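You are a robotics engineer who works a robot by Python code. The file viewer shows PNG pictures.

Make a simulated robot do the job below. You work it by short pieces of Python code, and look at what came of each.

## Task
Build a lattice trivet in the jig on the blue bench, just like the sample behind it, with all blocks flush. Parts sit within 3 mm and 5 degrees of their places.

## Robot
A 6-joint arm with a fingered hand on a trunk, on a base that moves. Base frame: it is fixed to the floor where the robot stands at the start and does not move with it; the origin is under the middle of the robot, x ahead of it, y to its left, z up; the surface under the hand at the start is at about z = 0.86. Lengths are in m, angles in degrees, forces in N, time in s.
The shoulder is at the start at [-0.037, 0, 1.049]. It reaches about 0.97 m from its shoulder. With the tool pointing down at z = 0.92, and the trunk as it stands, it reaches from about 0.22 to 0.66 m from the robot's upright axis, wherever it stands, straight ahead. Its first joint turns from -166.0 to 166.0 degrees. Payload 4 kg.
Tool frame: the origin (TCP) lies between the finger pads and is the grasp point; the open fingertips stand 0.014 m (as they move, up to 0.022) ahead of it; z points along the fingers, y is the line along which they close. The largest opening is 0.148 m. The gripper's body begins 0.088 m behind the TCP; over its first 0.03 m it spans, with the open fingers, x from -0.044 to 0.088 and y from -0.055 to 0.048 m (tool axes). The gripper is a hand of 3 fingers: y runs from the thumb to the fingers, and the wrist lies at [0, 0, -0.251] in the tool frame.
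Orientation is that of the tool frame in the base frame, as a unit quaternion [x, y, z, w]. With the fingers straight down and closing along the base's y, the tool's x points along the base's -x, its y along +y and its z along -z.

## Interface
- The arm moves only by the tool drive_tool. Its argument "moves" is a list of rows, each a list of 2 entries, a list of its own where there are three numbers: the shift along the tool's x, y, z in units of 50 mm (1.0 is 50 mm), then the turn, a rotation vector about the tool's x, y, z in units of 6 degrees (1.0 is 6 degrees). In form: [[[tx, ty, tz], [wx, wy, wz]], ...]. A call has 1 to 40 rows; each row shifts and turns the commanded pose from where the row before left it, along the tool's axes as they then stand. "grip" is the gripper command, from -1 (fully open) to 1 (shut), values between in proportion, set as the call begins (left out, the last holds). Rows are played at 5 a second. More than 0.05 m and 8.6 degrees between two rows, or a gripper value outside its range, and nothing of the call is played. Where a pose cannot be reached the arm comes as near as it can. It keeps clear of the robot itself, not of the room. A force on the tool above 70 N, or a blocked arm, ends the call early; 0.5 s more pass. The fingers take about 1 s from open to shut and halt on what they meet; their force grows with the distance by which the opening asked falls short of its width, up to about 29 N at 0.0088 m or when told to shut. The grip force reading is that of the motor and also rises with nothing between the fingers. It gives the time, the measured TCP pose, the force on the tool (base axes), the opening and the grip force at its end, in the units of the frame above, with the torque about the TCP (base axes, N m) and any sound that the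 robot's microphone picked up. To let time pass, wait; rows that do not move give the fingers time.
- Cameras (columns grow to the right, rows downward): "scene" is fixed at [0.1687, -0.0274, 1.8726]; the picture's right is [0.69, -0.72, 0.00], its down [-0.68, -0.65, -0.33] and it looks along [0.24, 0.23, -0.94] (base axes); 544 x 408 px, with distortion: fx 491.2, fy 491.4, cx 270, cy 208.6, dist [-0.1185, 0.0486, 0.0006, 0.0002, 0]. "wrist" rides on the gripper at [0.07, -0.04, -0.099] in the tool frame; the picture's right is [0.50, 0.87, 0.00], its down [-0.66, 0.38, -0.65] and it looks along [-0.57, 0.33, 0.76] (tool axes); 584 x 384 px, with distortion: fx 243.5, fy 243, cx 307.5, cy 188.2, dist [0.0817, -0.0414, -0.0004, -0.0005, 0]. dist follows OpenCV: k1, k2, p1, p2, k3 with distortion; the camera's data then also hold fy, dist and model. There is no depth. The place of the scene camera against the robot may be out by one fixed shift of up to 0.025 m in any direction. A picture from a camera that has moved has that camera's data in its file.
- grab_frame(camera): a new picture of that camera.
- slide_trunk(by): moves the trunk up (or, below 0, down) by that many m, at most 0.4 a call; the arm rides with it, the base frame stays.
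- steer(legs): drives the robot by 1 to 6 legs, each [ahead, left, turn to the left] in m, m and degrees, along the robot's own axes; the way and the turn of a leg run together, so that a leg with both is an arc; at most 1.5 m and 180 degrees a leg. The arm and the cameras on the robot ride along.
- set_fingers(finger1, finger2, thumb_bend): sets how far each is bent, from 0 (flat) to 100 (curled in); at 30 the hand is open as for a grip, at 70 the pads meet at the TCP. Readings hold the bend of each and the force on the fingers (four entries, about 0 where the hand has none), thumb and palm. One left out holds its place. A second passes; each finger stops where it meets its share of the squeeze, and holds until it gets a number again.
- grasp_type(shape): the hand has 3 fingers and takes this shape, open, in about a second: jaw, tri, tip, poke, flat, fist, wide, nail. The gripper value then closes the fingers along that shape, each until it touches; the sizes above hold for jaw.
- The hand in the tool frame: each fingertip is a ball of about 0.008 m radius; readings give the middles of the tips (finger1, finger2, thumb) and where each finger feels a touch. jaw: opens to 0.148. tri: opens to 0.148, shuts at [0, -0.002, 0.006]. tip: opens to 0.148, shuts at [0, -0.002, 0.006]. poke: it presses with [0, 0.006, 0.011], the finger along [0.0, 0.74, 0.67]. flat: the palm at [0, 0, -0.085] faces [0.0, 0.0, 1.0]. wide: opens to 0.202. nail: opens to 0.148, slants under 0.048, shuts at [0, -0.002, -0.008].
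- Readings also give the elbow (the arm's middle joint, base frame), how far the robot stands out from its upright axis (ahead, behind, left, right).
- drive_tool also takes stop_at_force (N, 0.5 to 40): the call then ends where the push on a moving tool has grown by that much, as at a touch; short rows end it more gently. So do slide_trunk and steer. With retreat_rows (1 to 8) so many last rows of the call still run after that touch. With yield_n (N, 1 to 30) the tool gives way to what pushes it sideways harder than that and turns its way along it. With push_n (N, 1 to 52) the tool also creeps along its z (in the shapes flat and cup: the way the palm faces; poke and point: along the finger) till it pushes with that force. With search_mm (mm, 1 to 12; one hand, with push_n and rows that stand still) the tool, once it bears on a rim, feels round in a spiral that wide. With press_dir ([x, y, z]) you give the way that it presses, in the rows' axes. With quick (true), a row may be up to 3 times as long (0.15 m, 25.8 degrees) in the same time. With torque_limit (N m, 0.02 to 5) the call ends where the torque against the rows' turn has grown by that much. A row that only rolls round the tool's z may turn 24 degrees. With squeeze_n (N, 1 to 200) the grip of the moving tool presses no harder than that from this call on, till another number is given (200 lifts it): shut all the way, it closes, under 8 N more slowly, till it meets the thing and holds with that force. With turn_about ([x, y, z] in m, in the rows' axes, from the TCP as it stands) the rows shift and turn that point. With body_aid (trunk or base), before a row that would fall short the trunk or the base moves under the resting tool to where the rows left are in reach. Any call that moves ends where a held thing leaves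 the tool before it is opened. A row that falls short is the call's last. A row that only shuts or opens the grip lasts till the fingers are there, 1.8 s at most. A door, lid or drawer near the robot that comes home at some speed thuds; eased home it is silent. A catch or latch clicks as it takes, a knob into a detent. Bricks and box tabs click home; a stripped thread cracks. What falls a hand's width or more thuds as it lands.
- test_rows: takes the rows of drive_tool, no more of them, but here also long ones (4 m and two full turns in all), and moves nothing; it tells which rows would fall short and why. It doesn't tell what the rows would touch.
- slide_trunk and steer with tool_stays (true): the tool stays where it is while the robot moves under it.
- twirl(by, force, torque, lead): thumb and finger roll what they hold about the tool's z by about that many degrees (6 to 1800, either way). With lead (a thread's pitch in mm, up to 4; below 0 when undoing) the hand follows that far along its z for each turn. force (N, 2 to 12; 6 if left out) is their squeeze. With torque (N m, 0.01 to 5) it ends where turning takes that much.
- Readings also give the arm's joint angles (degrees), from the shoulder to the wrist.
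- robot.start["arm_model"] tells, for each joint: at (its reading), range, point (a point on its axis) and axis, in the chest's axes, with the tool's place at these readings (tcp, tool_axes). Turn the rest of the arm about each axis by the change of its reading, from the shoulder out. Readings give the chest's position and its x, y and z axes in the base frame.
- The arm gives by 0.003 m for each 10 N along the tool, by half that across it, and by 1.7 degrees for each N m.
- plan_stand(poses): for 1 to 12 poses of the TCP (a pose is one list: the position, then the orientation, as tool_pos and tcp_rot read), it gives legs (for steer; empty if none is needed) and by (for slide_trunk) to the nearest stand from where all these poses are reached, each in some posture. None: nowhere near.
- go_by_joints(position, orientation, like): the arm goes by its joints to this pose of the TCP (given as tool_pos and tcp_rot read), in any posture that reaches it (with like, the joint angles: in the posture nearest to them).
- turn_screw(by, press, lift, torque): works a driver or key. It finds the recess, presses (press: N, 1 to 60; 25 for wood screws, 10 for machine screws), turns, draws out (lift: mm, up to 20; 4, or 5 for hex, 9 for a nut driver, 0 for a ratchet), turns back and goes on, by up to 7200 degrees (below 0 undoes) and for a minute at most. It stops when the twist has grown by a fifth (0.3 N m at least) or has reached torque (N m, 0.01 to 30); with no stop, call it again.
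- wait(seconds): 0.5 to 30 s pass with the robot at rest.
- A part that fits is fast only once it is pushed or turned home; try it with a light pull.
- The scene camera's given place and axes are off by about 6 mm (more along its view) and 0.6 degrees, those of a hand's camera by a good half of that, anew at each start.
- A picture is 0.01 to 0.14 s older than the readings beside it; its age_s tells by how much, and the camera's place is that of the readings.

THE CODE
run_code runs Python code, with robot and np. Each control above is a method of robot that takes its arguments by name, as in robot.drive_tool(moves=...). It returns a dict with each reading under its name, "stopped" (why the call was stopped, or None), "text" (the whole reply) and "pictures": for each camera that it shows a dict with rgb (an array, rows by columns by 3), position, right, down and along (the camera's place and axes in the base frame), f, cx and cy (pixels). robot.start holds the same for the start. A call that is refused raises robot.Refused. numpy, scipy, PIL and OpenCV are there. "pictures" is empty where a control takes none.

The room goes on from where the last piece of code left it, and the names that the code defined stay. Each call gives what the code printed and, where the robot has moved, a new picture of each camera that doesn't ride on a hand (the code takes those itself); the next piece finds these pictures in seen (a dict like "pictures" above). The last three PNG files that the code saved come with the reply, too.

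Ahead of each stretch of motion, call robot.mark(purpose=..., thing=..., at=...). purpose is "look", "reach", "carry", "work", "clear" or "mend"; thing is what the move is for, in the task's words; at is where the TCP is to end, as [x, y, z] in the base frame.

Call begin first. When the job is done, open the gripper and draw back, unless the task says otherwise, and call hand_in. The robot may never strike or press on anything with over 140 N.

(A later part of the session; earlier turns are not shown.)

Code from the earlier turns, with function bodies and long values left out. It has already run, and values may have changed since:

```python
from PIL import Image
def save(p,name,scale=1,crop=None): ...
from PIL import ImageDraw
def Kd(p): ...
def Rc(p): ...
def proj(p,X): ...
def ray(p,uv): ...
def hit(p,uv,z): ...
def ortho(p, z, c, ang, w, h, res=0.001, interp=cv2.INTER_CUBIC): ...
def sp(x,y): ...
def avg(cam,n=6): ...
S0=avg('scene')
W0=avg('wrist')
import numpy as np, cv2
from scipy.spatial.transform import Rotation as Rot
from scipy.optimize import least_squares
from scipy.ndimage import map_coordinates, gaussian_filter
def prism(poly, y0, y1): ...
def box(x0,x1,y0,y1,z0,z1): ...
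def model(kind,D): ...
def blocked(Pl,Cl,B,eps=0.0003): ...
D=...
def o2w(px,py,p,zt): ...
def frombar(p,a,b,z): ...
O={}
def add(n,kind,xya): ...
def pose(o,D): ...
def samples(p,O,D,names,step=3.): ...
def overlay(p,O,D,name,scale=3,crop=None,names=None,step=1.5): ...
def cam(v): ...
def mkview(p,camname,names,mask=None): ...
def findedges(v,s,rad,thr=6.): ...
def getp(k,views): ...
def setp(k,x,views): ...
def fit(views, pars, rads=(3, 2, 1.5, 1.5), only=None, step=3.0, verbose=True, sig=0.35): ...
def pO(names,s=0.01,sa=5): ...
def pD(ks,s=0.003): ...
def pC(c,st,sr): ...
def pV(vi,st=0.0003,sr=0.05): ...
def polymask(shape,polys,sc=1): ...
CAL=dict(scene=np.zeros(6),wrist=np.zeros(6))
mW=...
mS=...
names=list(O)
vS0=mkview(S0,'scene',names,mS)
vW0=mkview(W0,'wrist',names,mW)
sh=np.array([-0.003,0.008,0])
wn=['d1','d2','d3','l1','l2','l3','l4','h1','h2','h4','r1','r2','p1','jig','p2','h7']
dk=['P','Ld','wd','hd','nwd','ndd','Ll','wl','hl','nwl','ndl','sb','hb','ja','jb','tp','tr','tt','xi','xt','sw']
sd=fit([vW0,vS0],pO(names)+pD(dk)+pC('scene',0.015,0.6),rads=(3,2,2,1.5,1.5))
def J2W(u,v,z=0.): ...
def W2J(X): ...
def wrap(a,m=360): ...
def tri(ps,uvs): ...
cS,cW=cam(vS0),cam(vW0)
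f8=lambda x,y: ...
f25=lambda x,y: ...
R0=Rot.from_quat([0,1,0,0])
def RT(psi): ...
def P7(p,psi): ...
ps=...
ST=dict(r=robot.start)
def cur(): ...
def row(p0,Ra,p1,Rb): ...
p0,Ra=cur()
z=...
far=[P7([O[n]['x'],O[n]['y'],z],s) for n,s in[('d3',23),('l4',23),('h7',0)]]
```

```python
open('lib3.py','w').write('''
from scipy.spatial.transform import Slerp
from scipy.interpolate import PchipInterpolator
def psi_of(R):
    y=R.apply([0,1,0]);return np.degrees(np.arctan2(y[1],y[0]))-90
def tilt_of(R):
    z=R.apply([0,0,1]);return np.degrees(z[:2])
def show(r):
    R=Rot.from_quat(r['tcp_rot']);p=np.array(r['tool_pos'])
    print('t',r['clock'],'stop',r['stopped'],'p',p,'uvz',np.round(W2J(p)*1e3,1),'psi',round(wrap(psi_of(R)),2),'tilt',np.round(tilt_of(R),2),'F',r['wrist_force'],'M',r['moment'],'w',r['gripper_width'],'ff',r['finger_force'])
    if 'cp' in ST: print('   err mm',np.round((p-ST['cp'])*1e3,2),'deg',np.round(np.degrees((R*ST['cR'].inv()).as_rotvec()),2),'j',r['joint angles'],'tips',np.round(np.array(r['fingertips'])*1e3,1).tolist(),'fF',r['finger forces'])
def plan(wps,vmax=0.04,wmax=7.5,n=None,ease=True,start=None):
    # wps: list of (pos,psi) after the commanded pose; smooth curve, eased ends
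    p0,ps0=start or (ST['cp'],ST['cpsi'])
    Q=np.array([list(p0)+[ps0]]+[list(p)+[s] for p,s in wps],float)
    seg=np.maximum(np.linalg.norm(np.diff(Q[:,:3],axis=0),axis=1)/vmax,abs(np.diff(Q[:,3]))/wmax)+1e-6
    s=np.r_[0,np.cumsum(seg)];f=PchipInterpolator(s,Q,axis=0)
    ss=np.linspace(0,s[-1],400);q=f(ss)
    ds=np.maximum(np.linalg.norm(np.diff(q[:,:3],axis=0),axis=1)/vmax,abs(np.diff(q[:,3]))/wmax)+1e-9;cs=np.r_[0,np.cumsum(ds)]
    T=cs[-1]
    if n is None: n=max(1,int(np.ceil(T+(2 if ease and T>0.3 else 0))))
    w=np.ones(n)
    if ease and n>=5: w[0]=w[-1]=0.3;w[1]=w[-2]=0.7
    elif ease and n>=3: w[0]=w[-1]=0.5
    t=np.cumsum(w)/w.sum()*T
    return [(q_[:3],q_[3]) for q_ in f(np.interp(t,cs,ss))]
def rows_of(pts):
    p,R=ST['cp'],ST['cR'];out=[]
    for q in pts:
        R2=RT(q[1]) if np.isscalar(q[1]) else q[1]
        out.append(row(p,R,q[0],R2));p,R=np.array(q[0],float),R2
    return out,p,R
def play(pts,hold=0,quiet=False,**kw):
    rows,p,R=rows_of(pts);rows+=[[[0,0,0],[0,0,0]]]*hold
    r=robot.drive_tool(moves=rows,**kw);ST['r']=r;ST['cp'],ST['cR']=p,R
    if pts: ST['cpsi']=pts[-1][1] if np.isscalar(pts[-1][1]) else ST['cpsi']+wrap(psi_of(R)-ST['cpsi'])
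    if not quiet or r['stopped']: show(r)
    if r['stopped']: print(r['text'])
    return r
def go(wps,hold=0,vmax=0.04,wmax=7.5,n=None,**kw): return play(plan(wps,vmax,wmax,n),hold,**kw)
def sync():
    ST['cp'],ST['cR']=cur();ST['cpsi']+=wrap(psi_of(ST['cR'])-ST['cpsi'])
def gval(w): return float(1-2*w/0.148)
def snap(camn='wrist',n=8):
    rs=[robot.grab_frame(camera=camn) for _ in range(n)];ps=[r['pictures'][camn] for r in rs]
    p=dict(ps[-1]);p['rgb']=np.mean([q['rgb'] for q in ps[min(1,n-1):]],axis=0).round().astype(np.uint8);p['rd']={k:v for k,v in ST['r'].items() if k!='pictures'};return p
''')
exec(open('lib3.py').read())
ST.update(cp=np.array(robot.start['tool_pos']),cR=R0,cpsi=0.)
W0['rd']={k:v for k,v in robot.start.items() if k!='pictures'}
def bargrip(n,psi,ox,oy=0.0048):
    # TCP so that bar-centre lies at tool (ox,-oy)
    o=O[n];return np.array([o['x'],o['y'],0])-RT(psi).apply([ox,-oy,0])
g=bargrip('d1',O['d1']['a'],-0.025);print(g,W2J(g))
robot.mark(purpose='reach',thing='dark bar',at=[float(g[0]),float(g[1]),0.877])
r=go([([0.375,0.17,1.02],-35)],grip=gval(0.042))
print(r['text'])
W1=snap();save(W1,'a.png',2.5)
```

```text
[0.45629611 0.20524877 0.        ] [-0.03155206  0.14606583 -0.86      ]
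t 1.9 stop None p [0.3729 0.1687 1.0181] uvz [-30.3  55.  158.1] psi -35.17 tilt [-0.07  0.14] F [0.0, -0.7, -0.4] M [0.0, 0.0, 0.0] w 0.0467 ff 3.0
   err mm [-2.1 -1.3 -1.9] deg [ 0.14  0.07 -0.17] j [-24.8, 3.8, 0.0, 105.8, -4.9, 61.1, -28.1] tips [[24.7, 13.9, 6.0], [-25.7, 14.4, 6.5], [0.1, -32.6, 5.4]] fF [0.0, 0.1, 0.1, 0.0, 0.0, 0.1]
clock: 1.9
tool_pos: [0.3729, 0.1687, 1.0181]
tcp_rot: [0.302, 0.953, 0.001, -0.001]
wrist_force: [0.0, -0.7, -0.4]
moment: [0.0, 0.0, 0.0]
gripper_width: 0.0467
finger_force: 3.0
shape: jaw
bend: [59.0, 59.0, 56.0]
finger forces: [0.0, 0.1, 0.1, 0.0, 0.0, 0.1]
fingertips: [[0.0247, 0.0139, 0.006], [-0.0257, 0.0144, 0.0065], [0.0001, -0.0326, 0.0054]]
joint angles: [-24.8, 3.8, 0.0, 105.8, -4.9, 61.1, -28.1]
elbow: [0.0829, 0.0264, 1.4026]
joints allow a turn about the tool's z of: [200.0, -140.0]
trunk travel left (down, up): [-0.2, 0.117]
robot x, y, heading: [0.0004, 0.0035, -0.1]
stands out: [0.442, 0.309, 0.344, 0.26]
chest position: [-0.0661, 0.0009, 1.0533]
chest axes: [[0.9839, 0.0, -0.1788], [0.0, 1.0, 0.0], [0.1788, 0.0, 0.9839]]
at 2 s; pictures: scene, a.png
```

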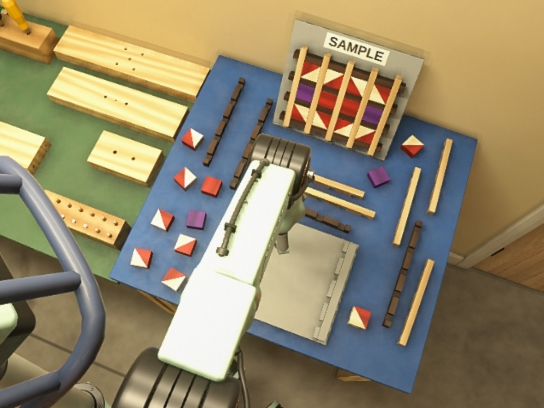

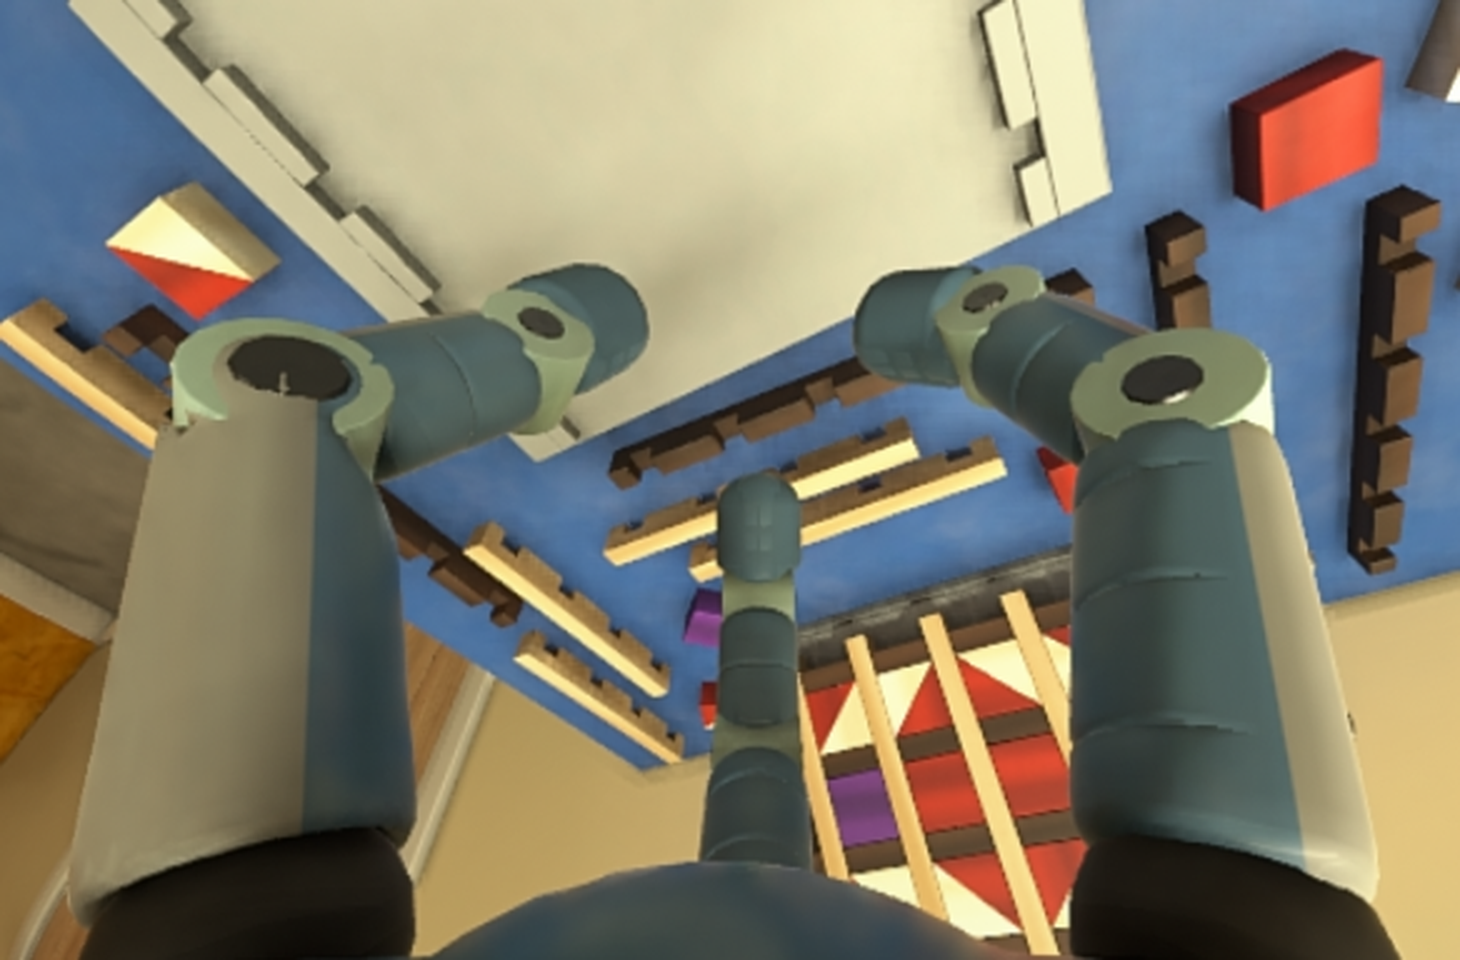

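```python
r=robot.grab_frame(camera='wrist');print(r.keys());print(r['text']);print({k:v for k,v in r['pictures']['wrist'].items() if k!='rgb'})
for W in (W0,W1):
    R=Rot.from_quat(W['rd']['tcp_rot']);print(R.inv().apply(W['position']-W['rd']['tool_pos']),R.inv().apply(Rc(W)).round(4).tolist(),W['age_s'])
S1=snap('scene',3)
def handmask(p,grow=1.25):
    # capsules along the fingers, from tip readings
    rd=p['rd'];R=Rot.from_quat(rd['tcp_rot']);t=np.array(rd['tool_pos']);m=np.zeros(p['rgb'].shape[:2],np.uint8)
    return m
mW1=polymask(W1['rgb'].shape,[[(160,360),(215,310),(340,320),(480,300),(500,275),(590,255),(655,300),(650,365),(580,420),(390,490),(415,620),(425,960),(50,960),(145,450)],
 [(845,300),(885,260),(1040,258),(1060,290),(1160,325),(1260,330),(1285,440),(1400,960),(1060,960),(1065,470),(950,395),(850,375)],[(710,490),(760,465),(808,490),(820,960),(695,960)]],2.5)
vW1=mkview(W1,'wrist',names,mW1)
overlay(cam(vW1),O,D,'a.png',3,(0,0,584,320))
save(W1,'b.png',8,(0,0,200,140));save(W1,'c.png',10,(370,0,470,110))
```

```text
dict_keys(['stopped', 'text', 'taken', 'pictures'])
taken
{'position': array([0.2909, 0.1761, 1.1187]), 'right': array([8.99e-02, 9.96e-01, 7.00e-04]), 'down': array([ 0.7534, -0.0685,  0.654 ]), 'along': array([ 0.6514, -0.0582, -0.7565]), 'f': 243.5, 'cx': 307.5, 'cy': 188.2, 'fy': 243.0, 'dist': array([ 0.0817, -0.0414, -0.0004, -0.0005,  0.    ]), 'model': 'radial', 'age_s': 0.047}
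[ 0.0712 -0.0409 -0.1008] [[0.4997, 0.8662, -0.0011], [-0.6554, 0.3774, -0.6542], [-0.5663, 0.3275, 0.7563]] 0.018
[ 0.07154829 -0.04104754 -0.10047419] [[0.5002, 0.866, 0.0017], [-0.6537, 0.3788, -0.6552], [-0.5679, 0.3266, 0.7555]] 0.047
at 2 s; pictures: a.png, b.png, c.png
```

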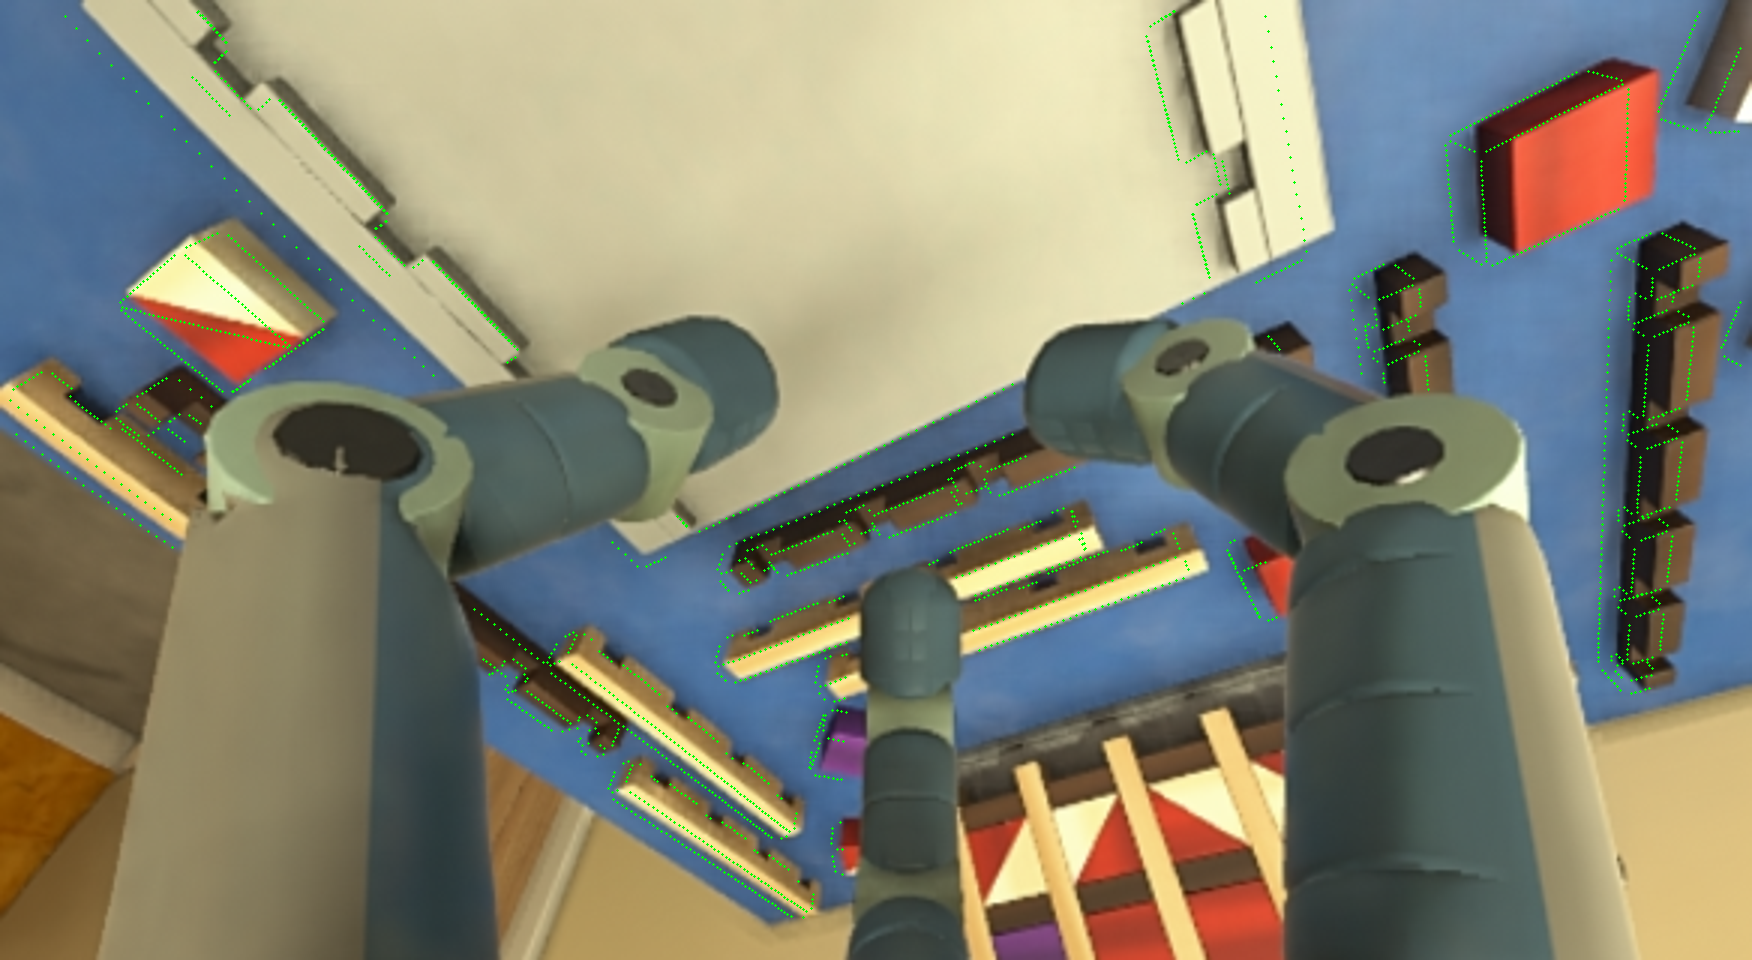

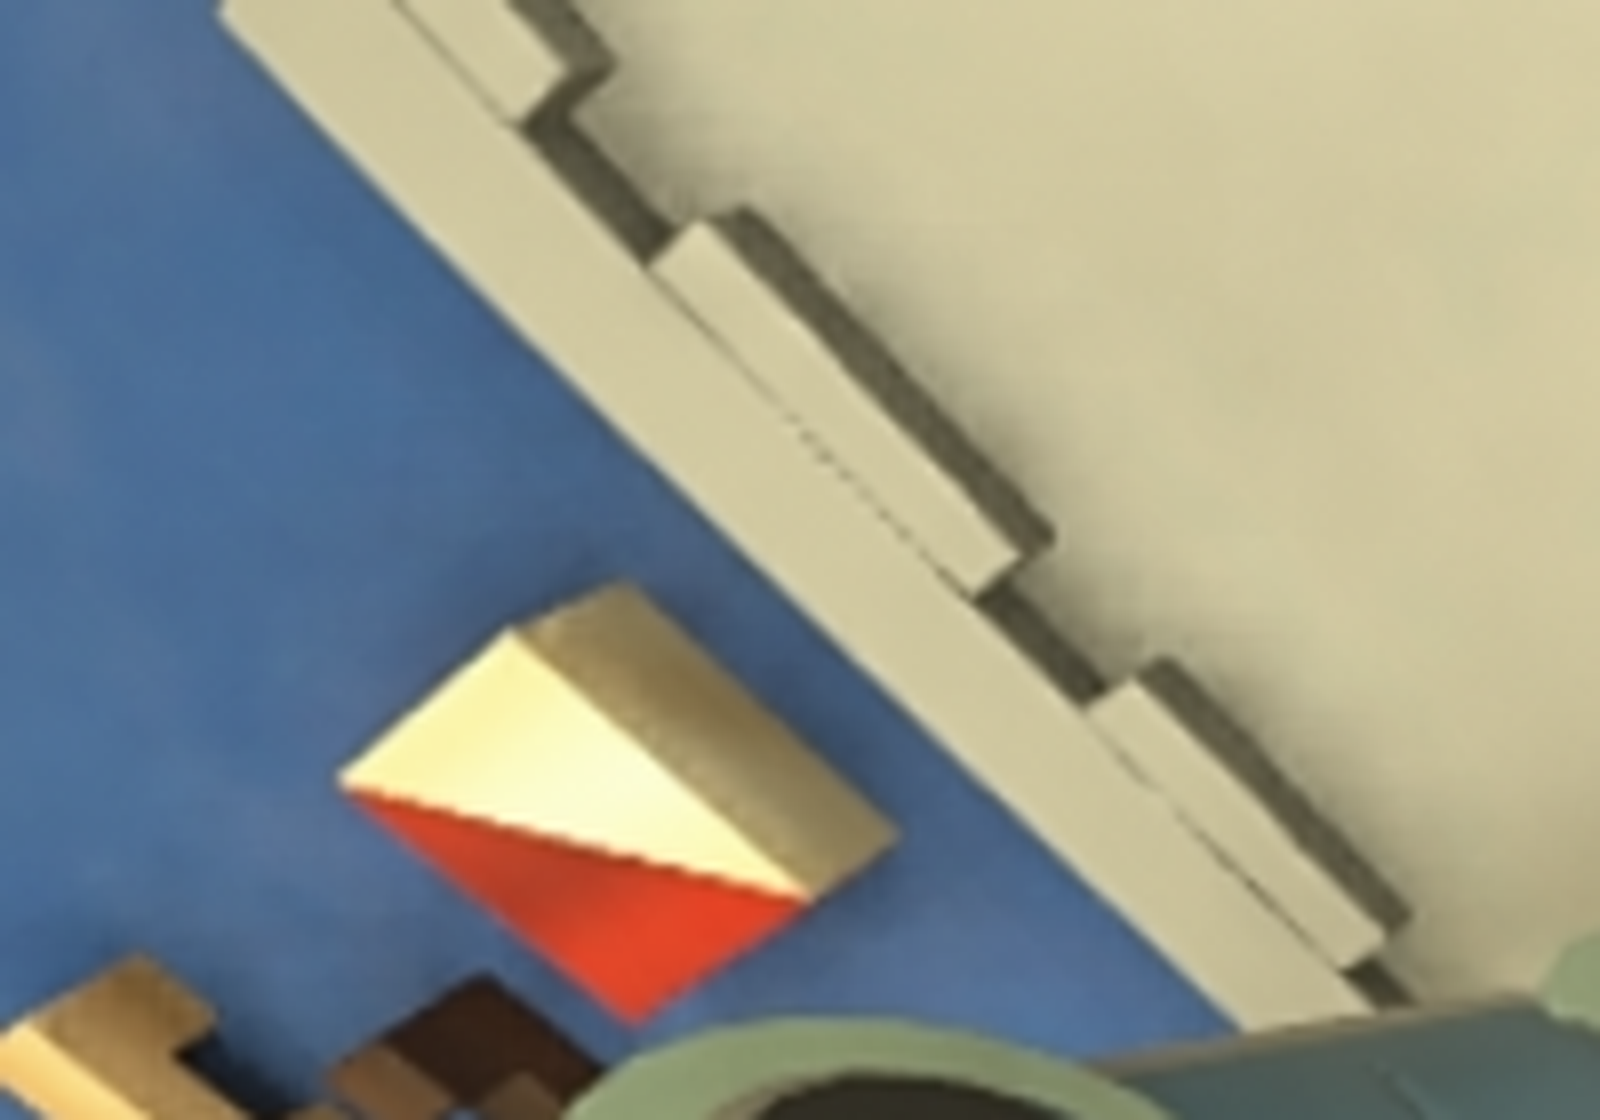

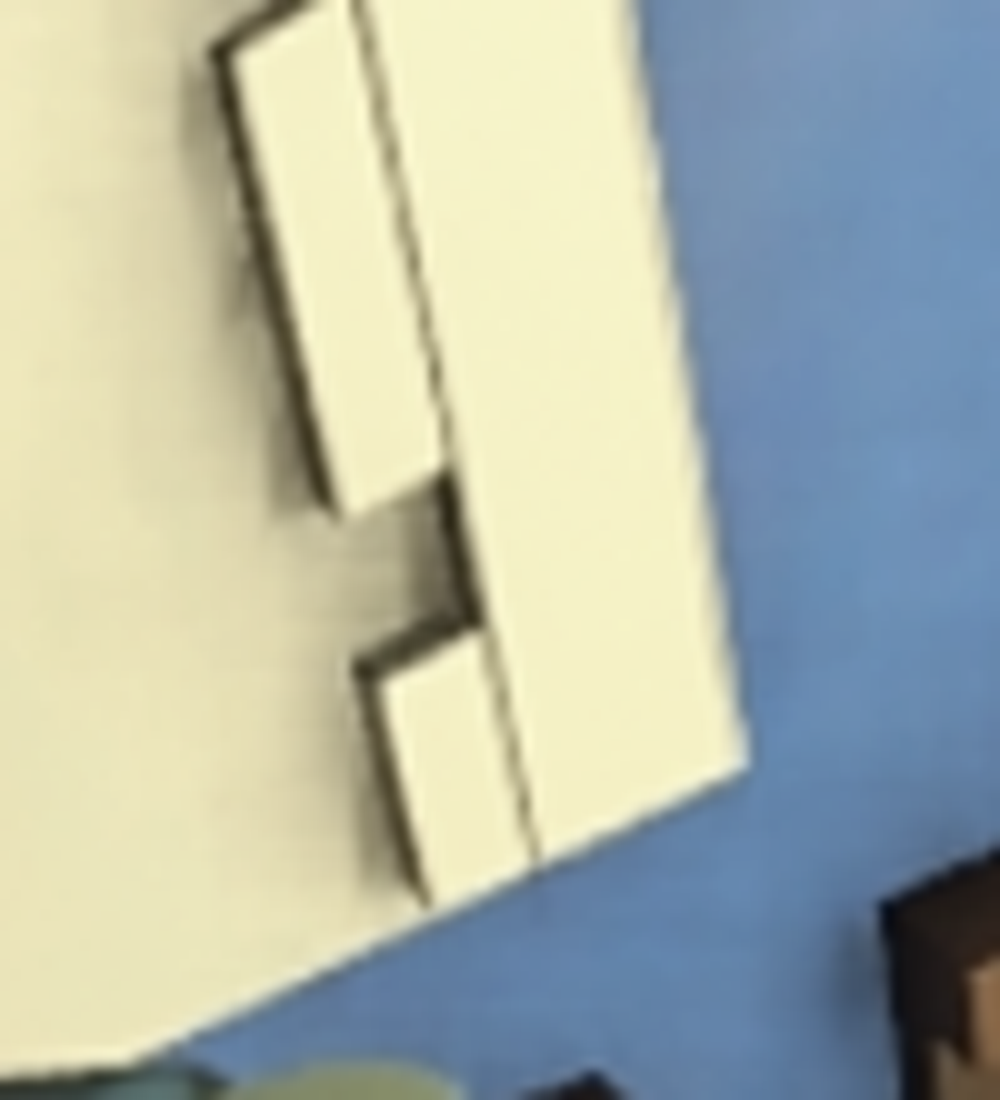

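```python
def locw(n,l):
    R,t=pose(O[n],D);return np.array(l)@R.T+t
f3=lambda x,y:[(x+.5)/3-.5,(y+.5)/3-.5]
# rough alignment from a few matched corners (drawn -> seen)
def align(v,pairs,zs):
    p=cam(v);X=np.array([hit(p,a,D['zt']+z)[0] for (a,b),z in zip(pairs,zs)]);B=np.array([b for a,b in pairs])
    def f(d):
        v['d']=d;return np.r_[(proj(cam(v),X)-B).ravel(),d[:3]/0.02,d[3:]/0.02]
    s=least_squares(f,v['d'].copy(),x_scale=0.001);v['d']=s.x;print(np.round(s.fun[:-6],1),s.x)
align(vW1,[(f3(1487,265),f3(1517,251)),(f3(1448,140),f3(1479,126)),(f3(1630,80),f3(1658,70)),(f3(122,303),f3(129,293)),(f3(228,392),f3(239,383)),(f3(1190,577),f3(1207,567)),(f3(727,683),f3(738,679)),(f3(1635,693),f3(1652,686)),(f3(807,918),f3(812,913))],[.019,0,.019,.019,.019,.019,.019,.019,.019])
D.update(tp=0.005,tt=0.011,tr=0.0115)
nj=[n for n in names if n!='jig']
fit([vW1],pV(0,0.02,1.5),rads=(3,2,1.5),only=nj);print(vW1['d'][:3]*1e3,np.degrees(vW1['d'][3:]), 'world',vW1['d'][:3]@Rc(W1)*1e3)
overlay(cam(vW1),O,D,'a.png',3,(0,0,584,320))
```

```text
[-0.6  0.7 -0.8  0.2  1.1 -1.1  0.4 -0.4 -0.4  0.   0.1  1.   0.3 -0.3
 -0.8 -0.   1.   0.4] [-0.00821918  0.00156777  0.00249538  0.0038827  -0.00478614 -0.00156344]
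n 1177 med|r| 0.143 inl 0.92
[-6.13210746  2.2652365   2.81840644] [ 0.12698211 -0.01403819  0.10166646] world [ 2.99126267 -6.42677898 -0.65495228]
at 2 s; pictures: a.png
```

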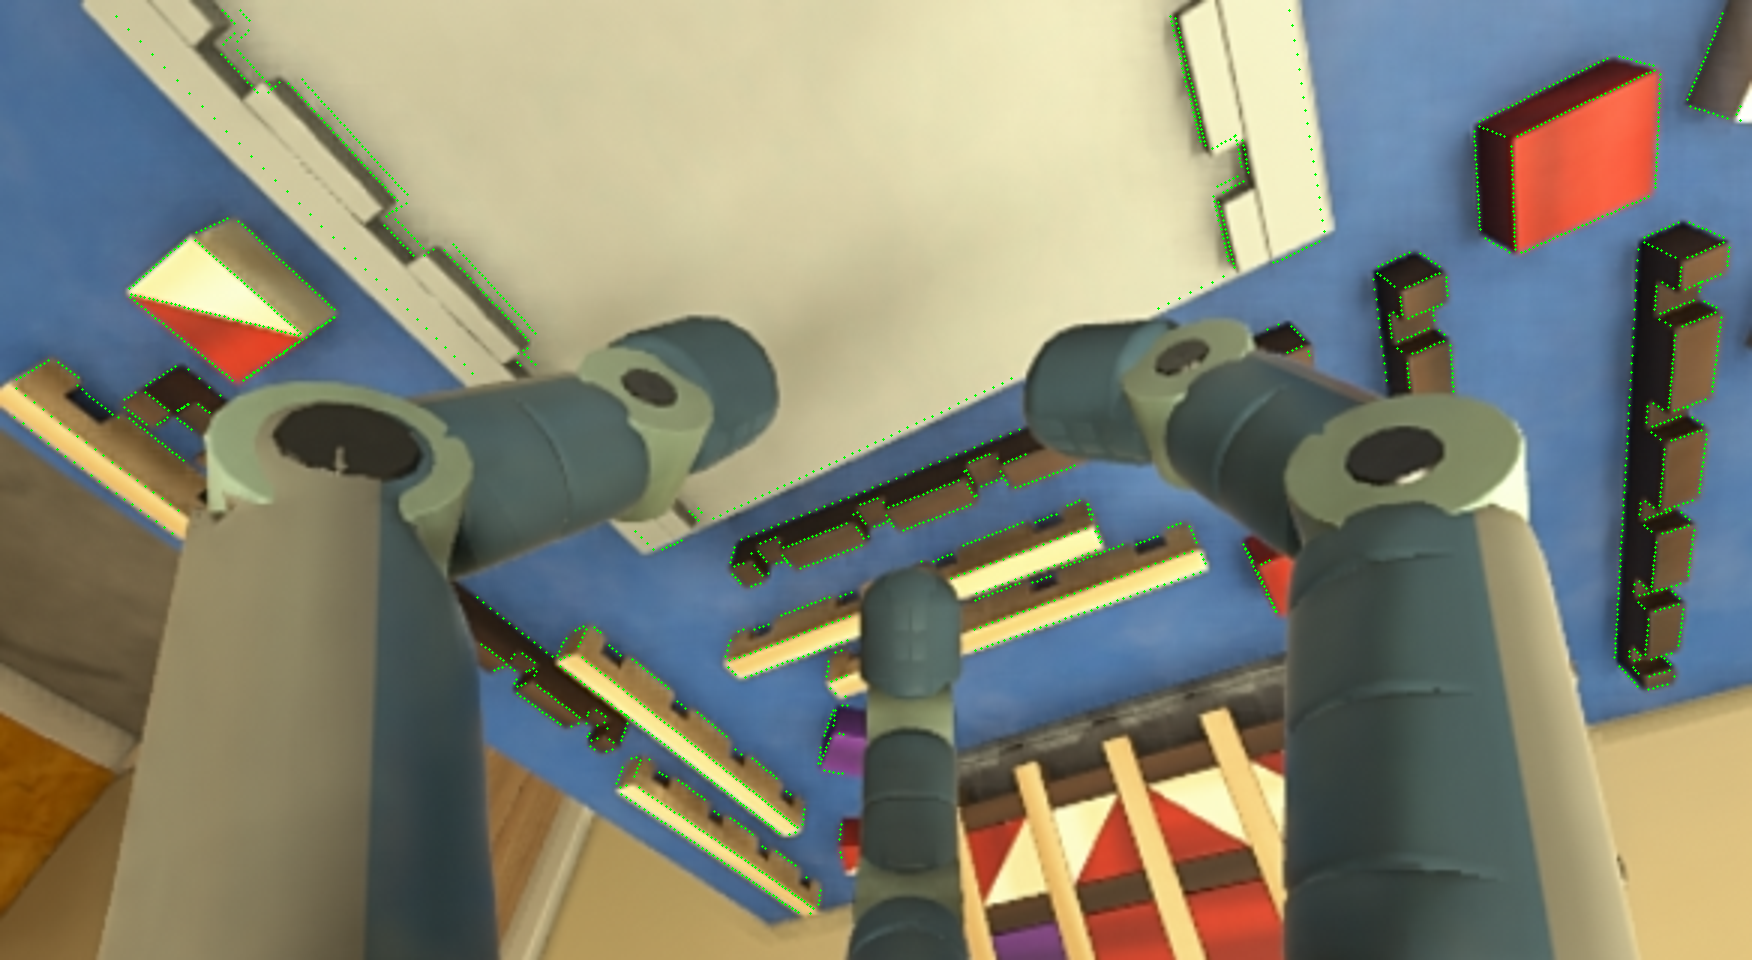

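```python
def drawtips(p,name,scale=3,crop=None,rad=0.008):
    rd=p['rd'];R=Rot.from_quat(rd['tcp_rot']);t=np.array(rd['tool_pos']);H,W=p['rgb'].shape[:2];crop=crop or (0,0,W,H)
    im=Image.fromarray(p['rgb']).crop(crop);im=im.resize((int(im.width*scale),int(im.height*scale)),Image.BICUBIC);dr=ImageDraw.Draw(im)
    for c_ in rd['fingertips']:
        C=R.apply(c_)+t;d=C-p['position'];L=np.linalg.norm(d);d/=L;a=np.cross(d,[1,0,0]);a/=np.linalg.norm(a);b=np.cross(d,a)
        th=np.linspace(0,2*np.pi,60)[:,None]
        for u,v in proj(p,np.r_[C+rad*(a*np.cos(th)+b*np.sin(th)),C[None]]):
            x=(u-crop[0]+.5)*scale-.5;y=(v-crop[1]+.5)*scale-.5;dr.ellipse([x-1,y-1,x+1,y+1],fill=(0,255,0))
    im.save(name)
drawtips(W0,'a.png',2.5);drawtips(W1,'b.png',5,(150,70,450,270))
```

```text
at 2 s; pictures: a.png, b.png
```

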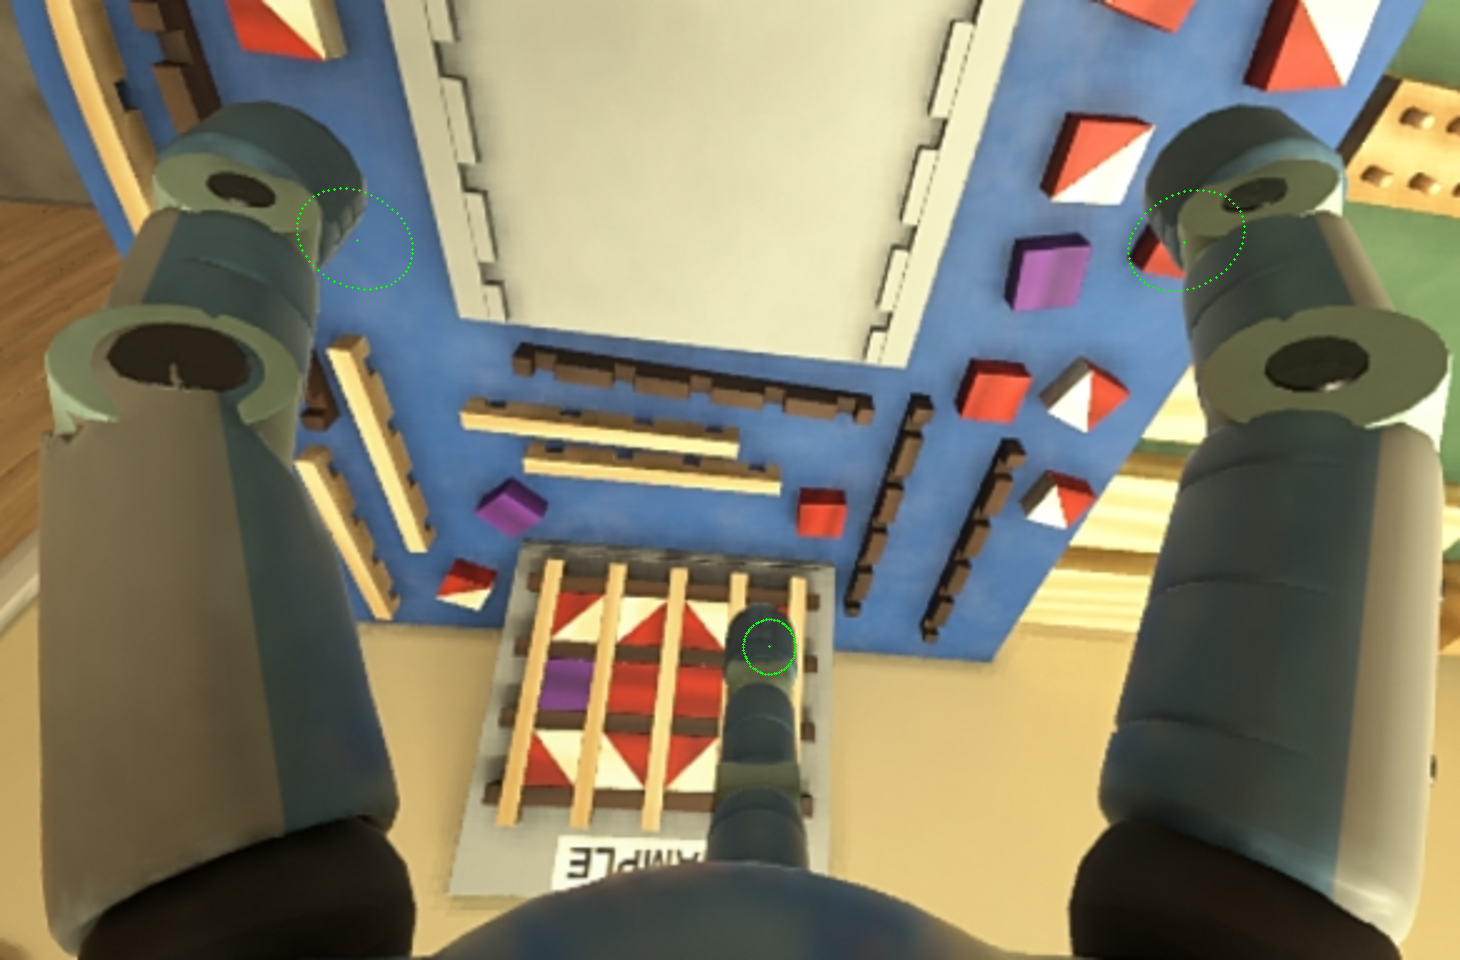

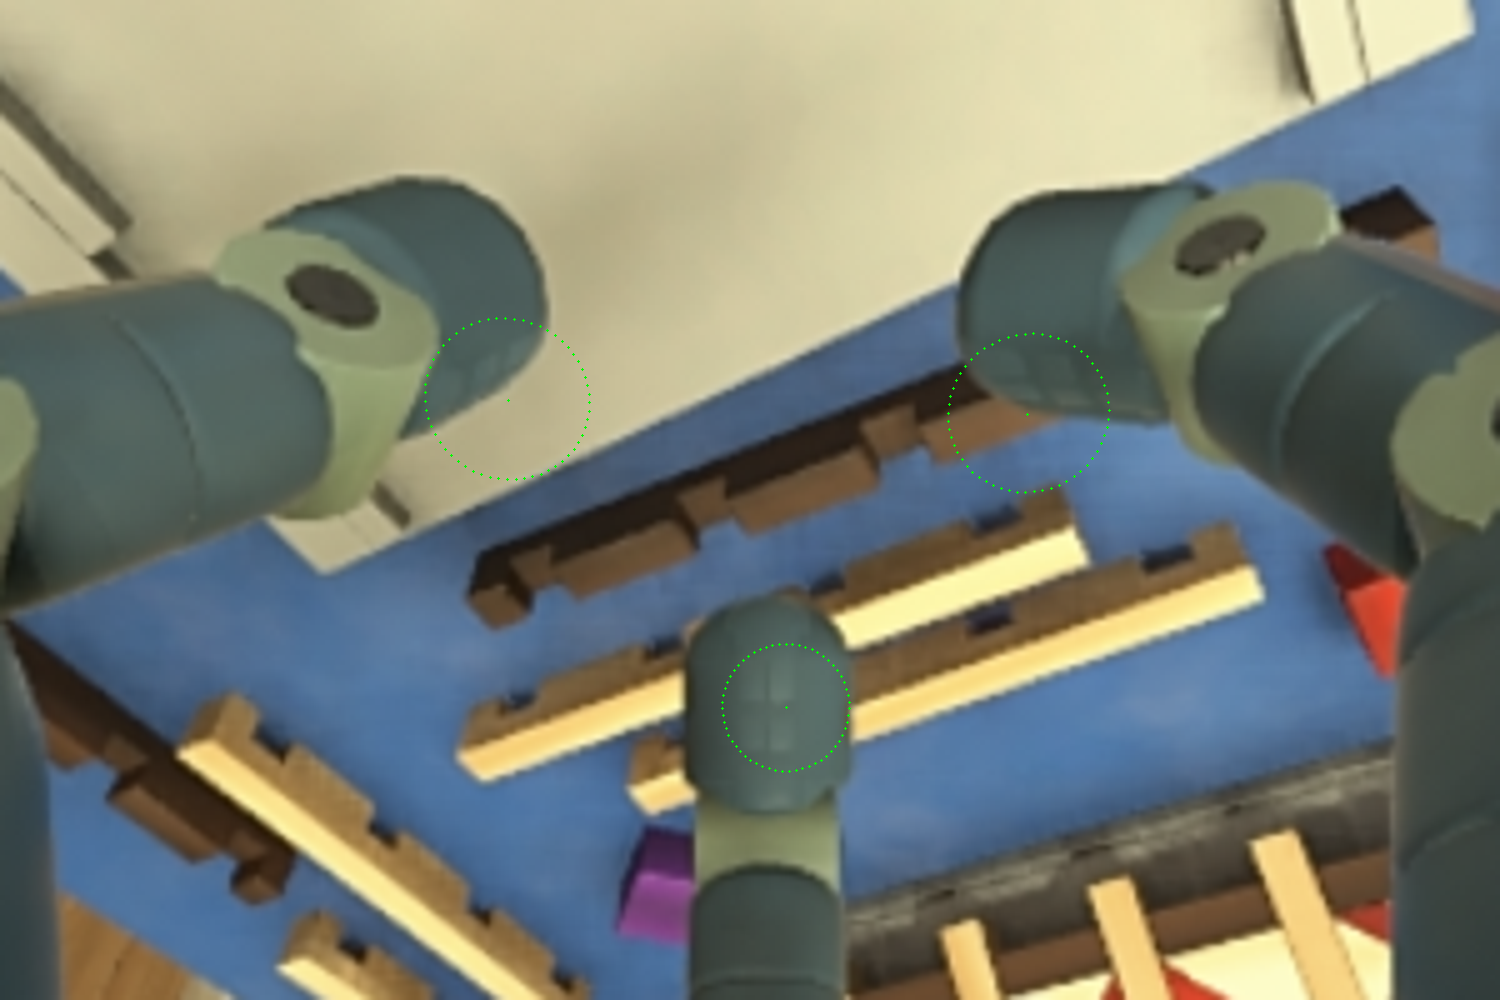

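```python
g5=lambda x,y:[150+(x+.5)/5-.5,70+(y+.5)/5-.5]
tipobs=[(W0,[f25(1228,185),f25(760,637),f25(280,182)]),(W1,[g5(1060,298),g5(768,678),g5(447,283)])]
def f(d):
    out=[]
    for W,uv in tipobs:
        v=dict(raw=W,cam='wrist',d=d);rd=W['rd'];X=Rot.from_quat(rd['tcp_rot']).apply(rd['fingertips'])+rd['tool_pos']
        out+=list((proj(cam(v),X)-uv).ravel())
    return np.r_[out,d[3:]/0.006]
s=least_squares(f,np.zeros(6),x_scale=0.001);print(s.x[:3]*1e3,np.degrees(s.x[3:]),np.round(s.fun,1))
Rt=Rot.from_quat(W0['rd']['tcp_rot']);print('tool axes',Rt.inv().apply(s.x[:3]@Rc(W0))*1e3)
```

```text
[ 0.7849061   5.0177585  12.61766865] [ 0.32751207 -0.48046489 -0.11998322] [ 0.4 -4.6  0.8  0.4  1.7 -5.  -4.9  6.7  0.2 -2.1  1.6  6.3  1.  -1.4
 -0.3]
tool axes [-10.0418071    6.70587421   6.2592618 ]
at 2 s; pictures: none, as the robot has not moved
```

```python
dC=s.x.copy();dC[3:]=0
shw=dC[:3]@Rc(W0)
for o in O.values(): o['x']+=shw[0];o['y']+=shw[1]
D['zt']+=shw[2];CAL['scene'][:3]+=Rc(S0)@shw;CAL['wrist']=dC.copy()
vW1['d']=np.zeros(6)
D.update(tp=0.008,tt=0.014,tr=0.0145,ja=0.14,jb=0.11,yt=0.11,xi=0.1205,xt=0.111,sw=0.015,ndl=0.0035,nwl=0.0145)
fit([vW1],pV(0,0.02,1.5),rads=(5,4,3,2,1.5),only=nj);print(vW1['d'][:3]*1e3,np.degrees(vW1['d'][3:]))
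fit([vW0,vW1,vS0],pO(['jig'])+pD(['ja','jb','tp','tr','tt','xi','xt','sw']),rads=(4,3,2,1.5),only=['jig'])
mS1=polymask(S1['rgb'].shape,[[(248,150),(258,132),(312,143),(322,178),(308,215),(290,258),(268,260),(250,345),(245,408),(105,408),(125,355),(160,335),(190,265)]])
vS1=mkview(S1,'scene',names,mS1)
VS=[vW0,vW1,vS0,vS1]
def pCW(): return [(('C','wrist',i),dC[i],0.003) for i in range(3)]+[(('C','wrist',i),0.,np.radians(0.4)) for i in range(3,6)]
sd=fit(VS,pO(names,0.02)+pD(dk)+pD(['zt'],0.01)+pC('scene',0.02,0.8)+pCW()+pV(0,.0003,.1)+pV(1,.0003,.1),rads=(2,2,1.5,1.5))
def rep(sd):
    print({k[1]:(round(float(D[k[1]])*1e3,2),round(float(v)*1e3,2)) for k,v in sd.items() if k[0]=='D'})
    print('wrist',np.round(CAL['wrist'][:3]*1e3,2),np.round(np.degrees(CAL['wrist'][3:]),2),[round(float(v)*1e3,2) for k,v in sd.items() if k[:2]==('C','wrist')])
    print('jig',{k:round(float(v),4) for k,v in O['jig'].items() if k!='kind'},[round(float(v),4) for k,v in sd.items() if k[:2]==('O','jig')])
rep(sd);print([ (np.round(v['d'][:3]*1e3,2),np.round(np.degrees(v['d'][3:]),2)) for v in VS[:2]])
overlay(cam(vW1),O,D,'a.png',3,(0,0,584,320));overlay(cam(vW1),O,D,'b.png',8,(0,0,200,140))
```

```text
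n 1178 med|r| 0.143 inl 0.92
[0.66120074 0.24919622 1.08422078] [ 0.12987589 -0.01392343  0.1018462 ]
n 759 med|r| 0.208 inl 0.87
n 5220 med|r| 0.141 inl 0.93
{'P': (50.03, 0.19), 'Ld': (236.61, 0.91), 'wd': (12.88, 0.09), 'hd': (19.19, 0.14), 'nwd': (14.1, 0.18), 'ndd': (9.79, 0.15), 'Ll': (187.05, 0.75), 'wl': (13.46, 0.09), 'hl': (19.23, 0.14), 'nwl': (14.03, 0.71), 'ndl': (3.02, 0.26), 'sb': (36.16, 0.15), 'hb': (19.23, 0.15), 'ja': (136.64, 0.51), 'jb': (109.77, 0.41), 'tp': (11.08, 0.29), 'tr': (20.04, 0.31), 'tt': (10.95, 0.31), 'xi': (120.2, 0.45), 'xt': (111.24, 0.41), 'sw': (14.28, 0.27), 'zt': (854.76, 3.05)}
wrist [ 2.88  3.31 11.  ] [ 0.17 -0.05 -0.11] [0.98, 2.0, 2.25, 1.38, 3.65, 4.16]
jig {'x': 0.3402, 'y': 0.1286, 'a': -67.2274, 'dz': 0.0} [0.0009, 0.0009, 0.3102]
[(array([-0.05, -0.07, -0.03]), array([ 0.02, -0.03, -0.05])), (array([0.07, 0.05, 0.02]), array([-0.01,  0.03,  0.04]))]
at 2 s; pictures: a.png, b.png
```

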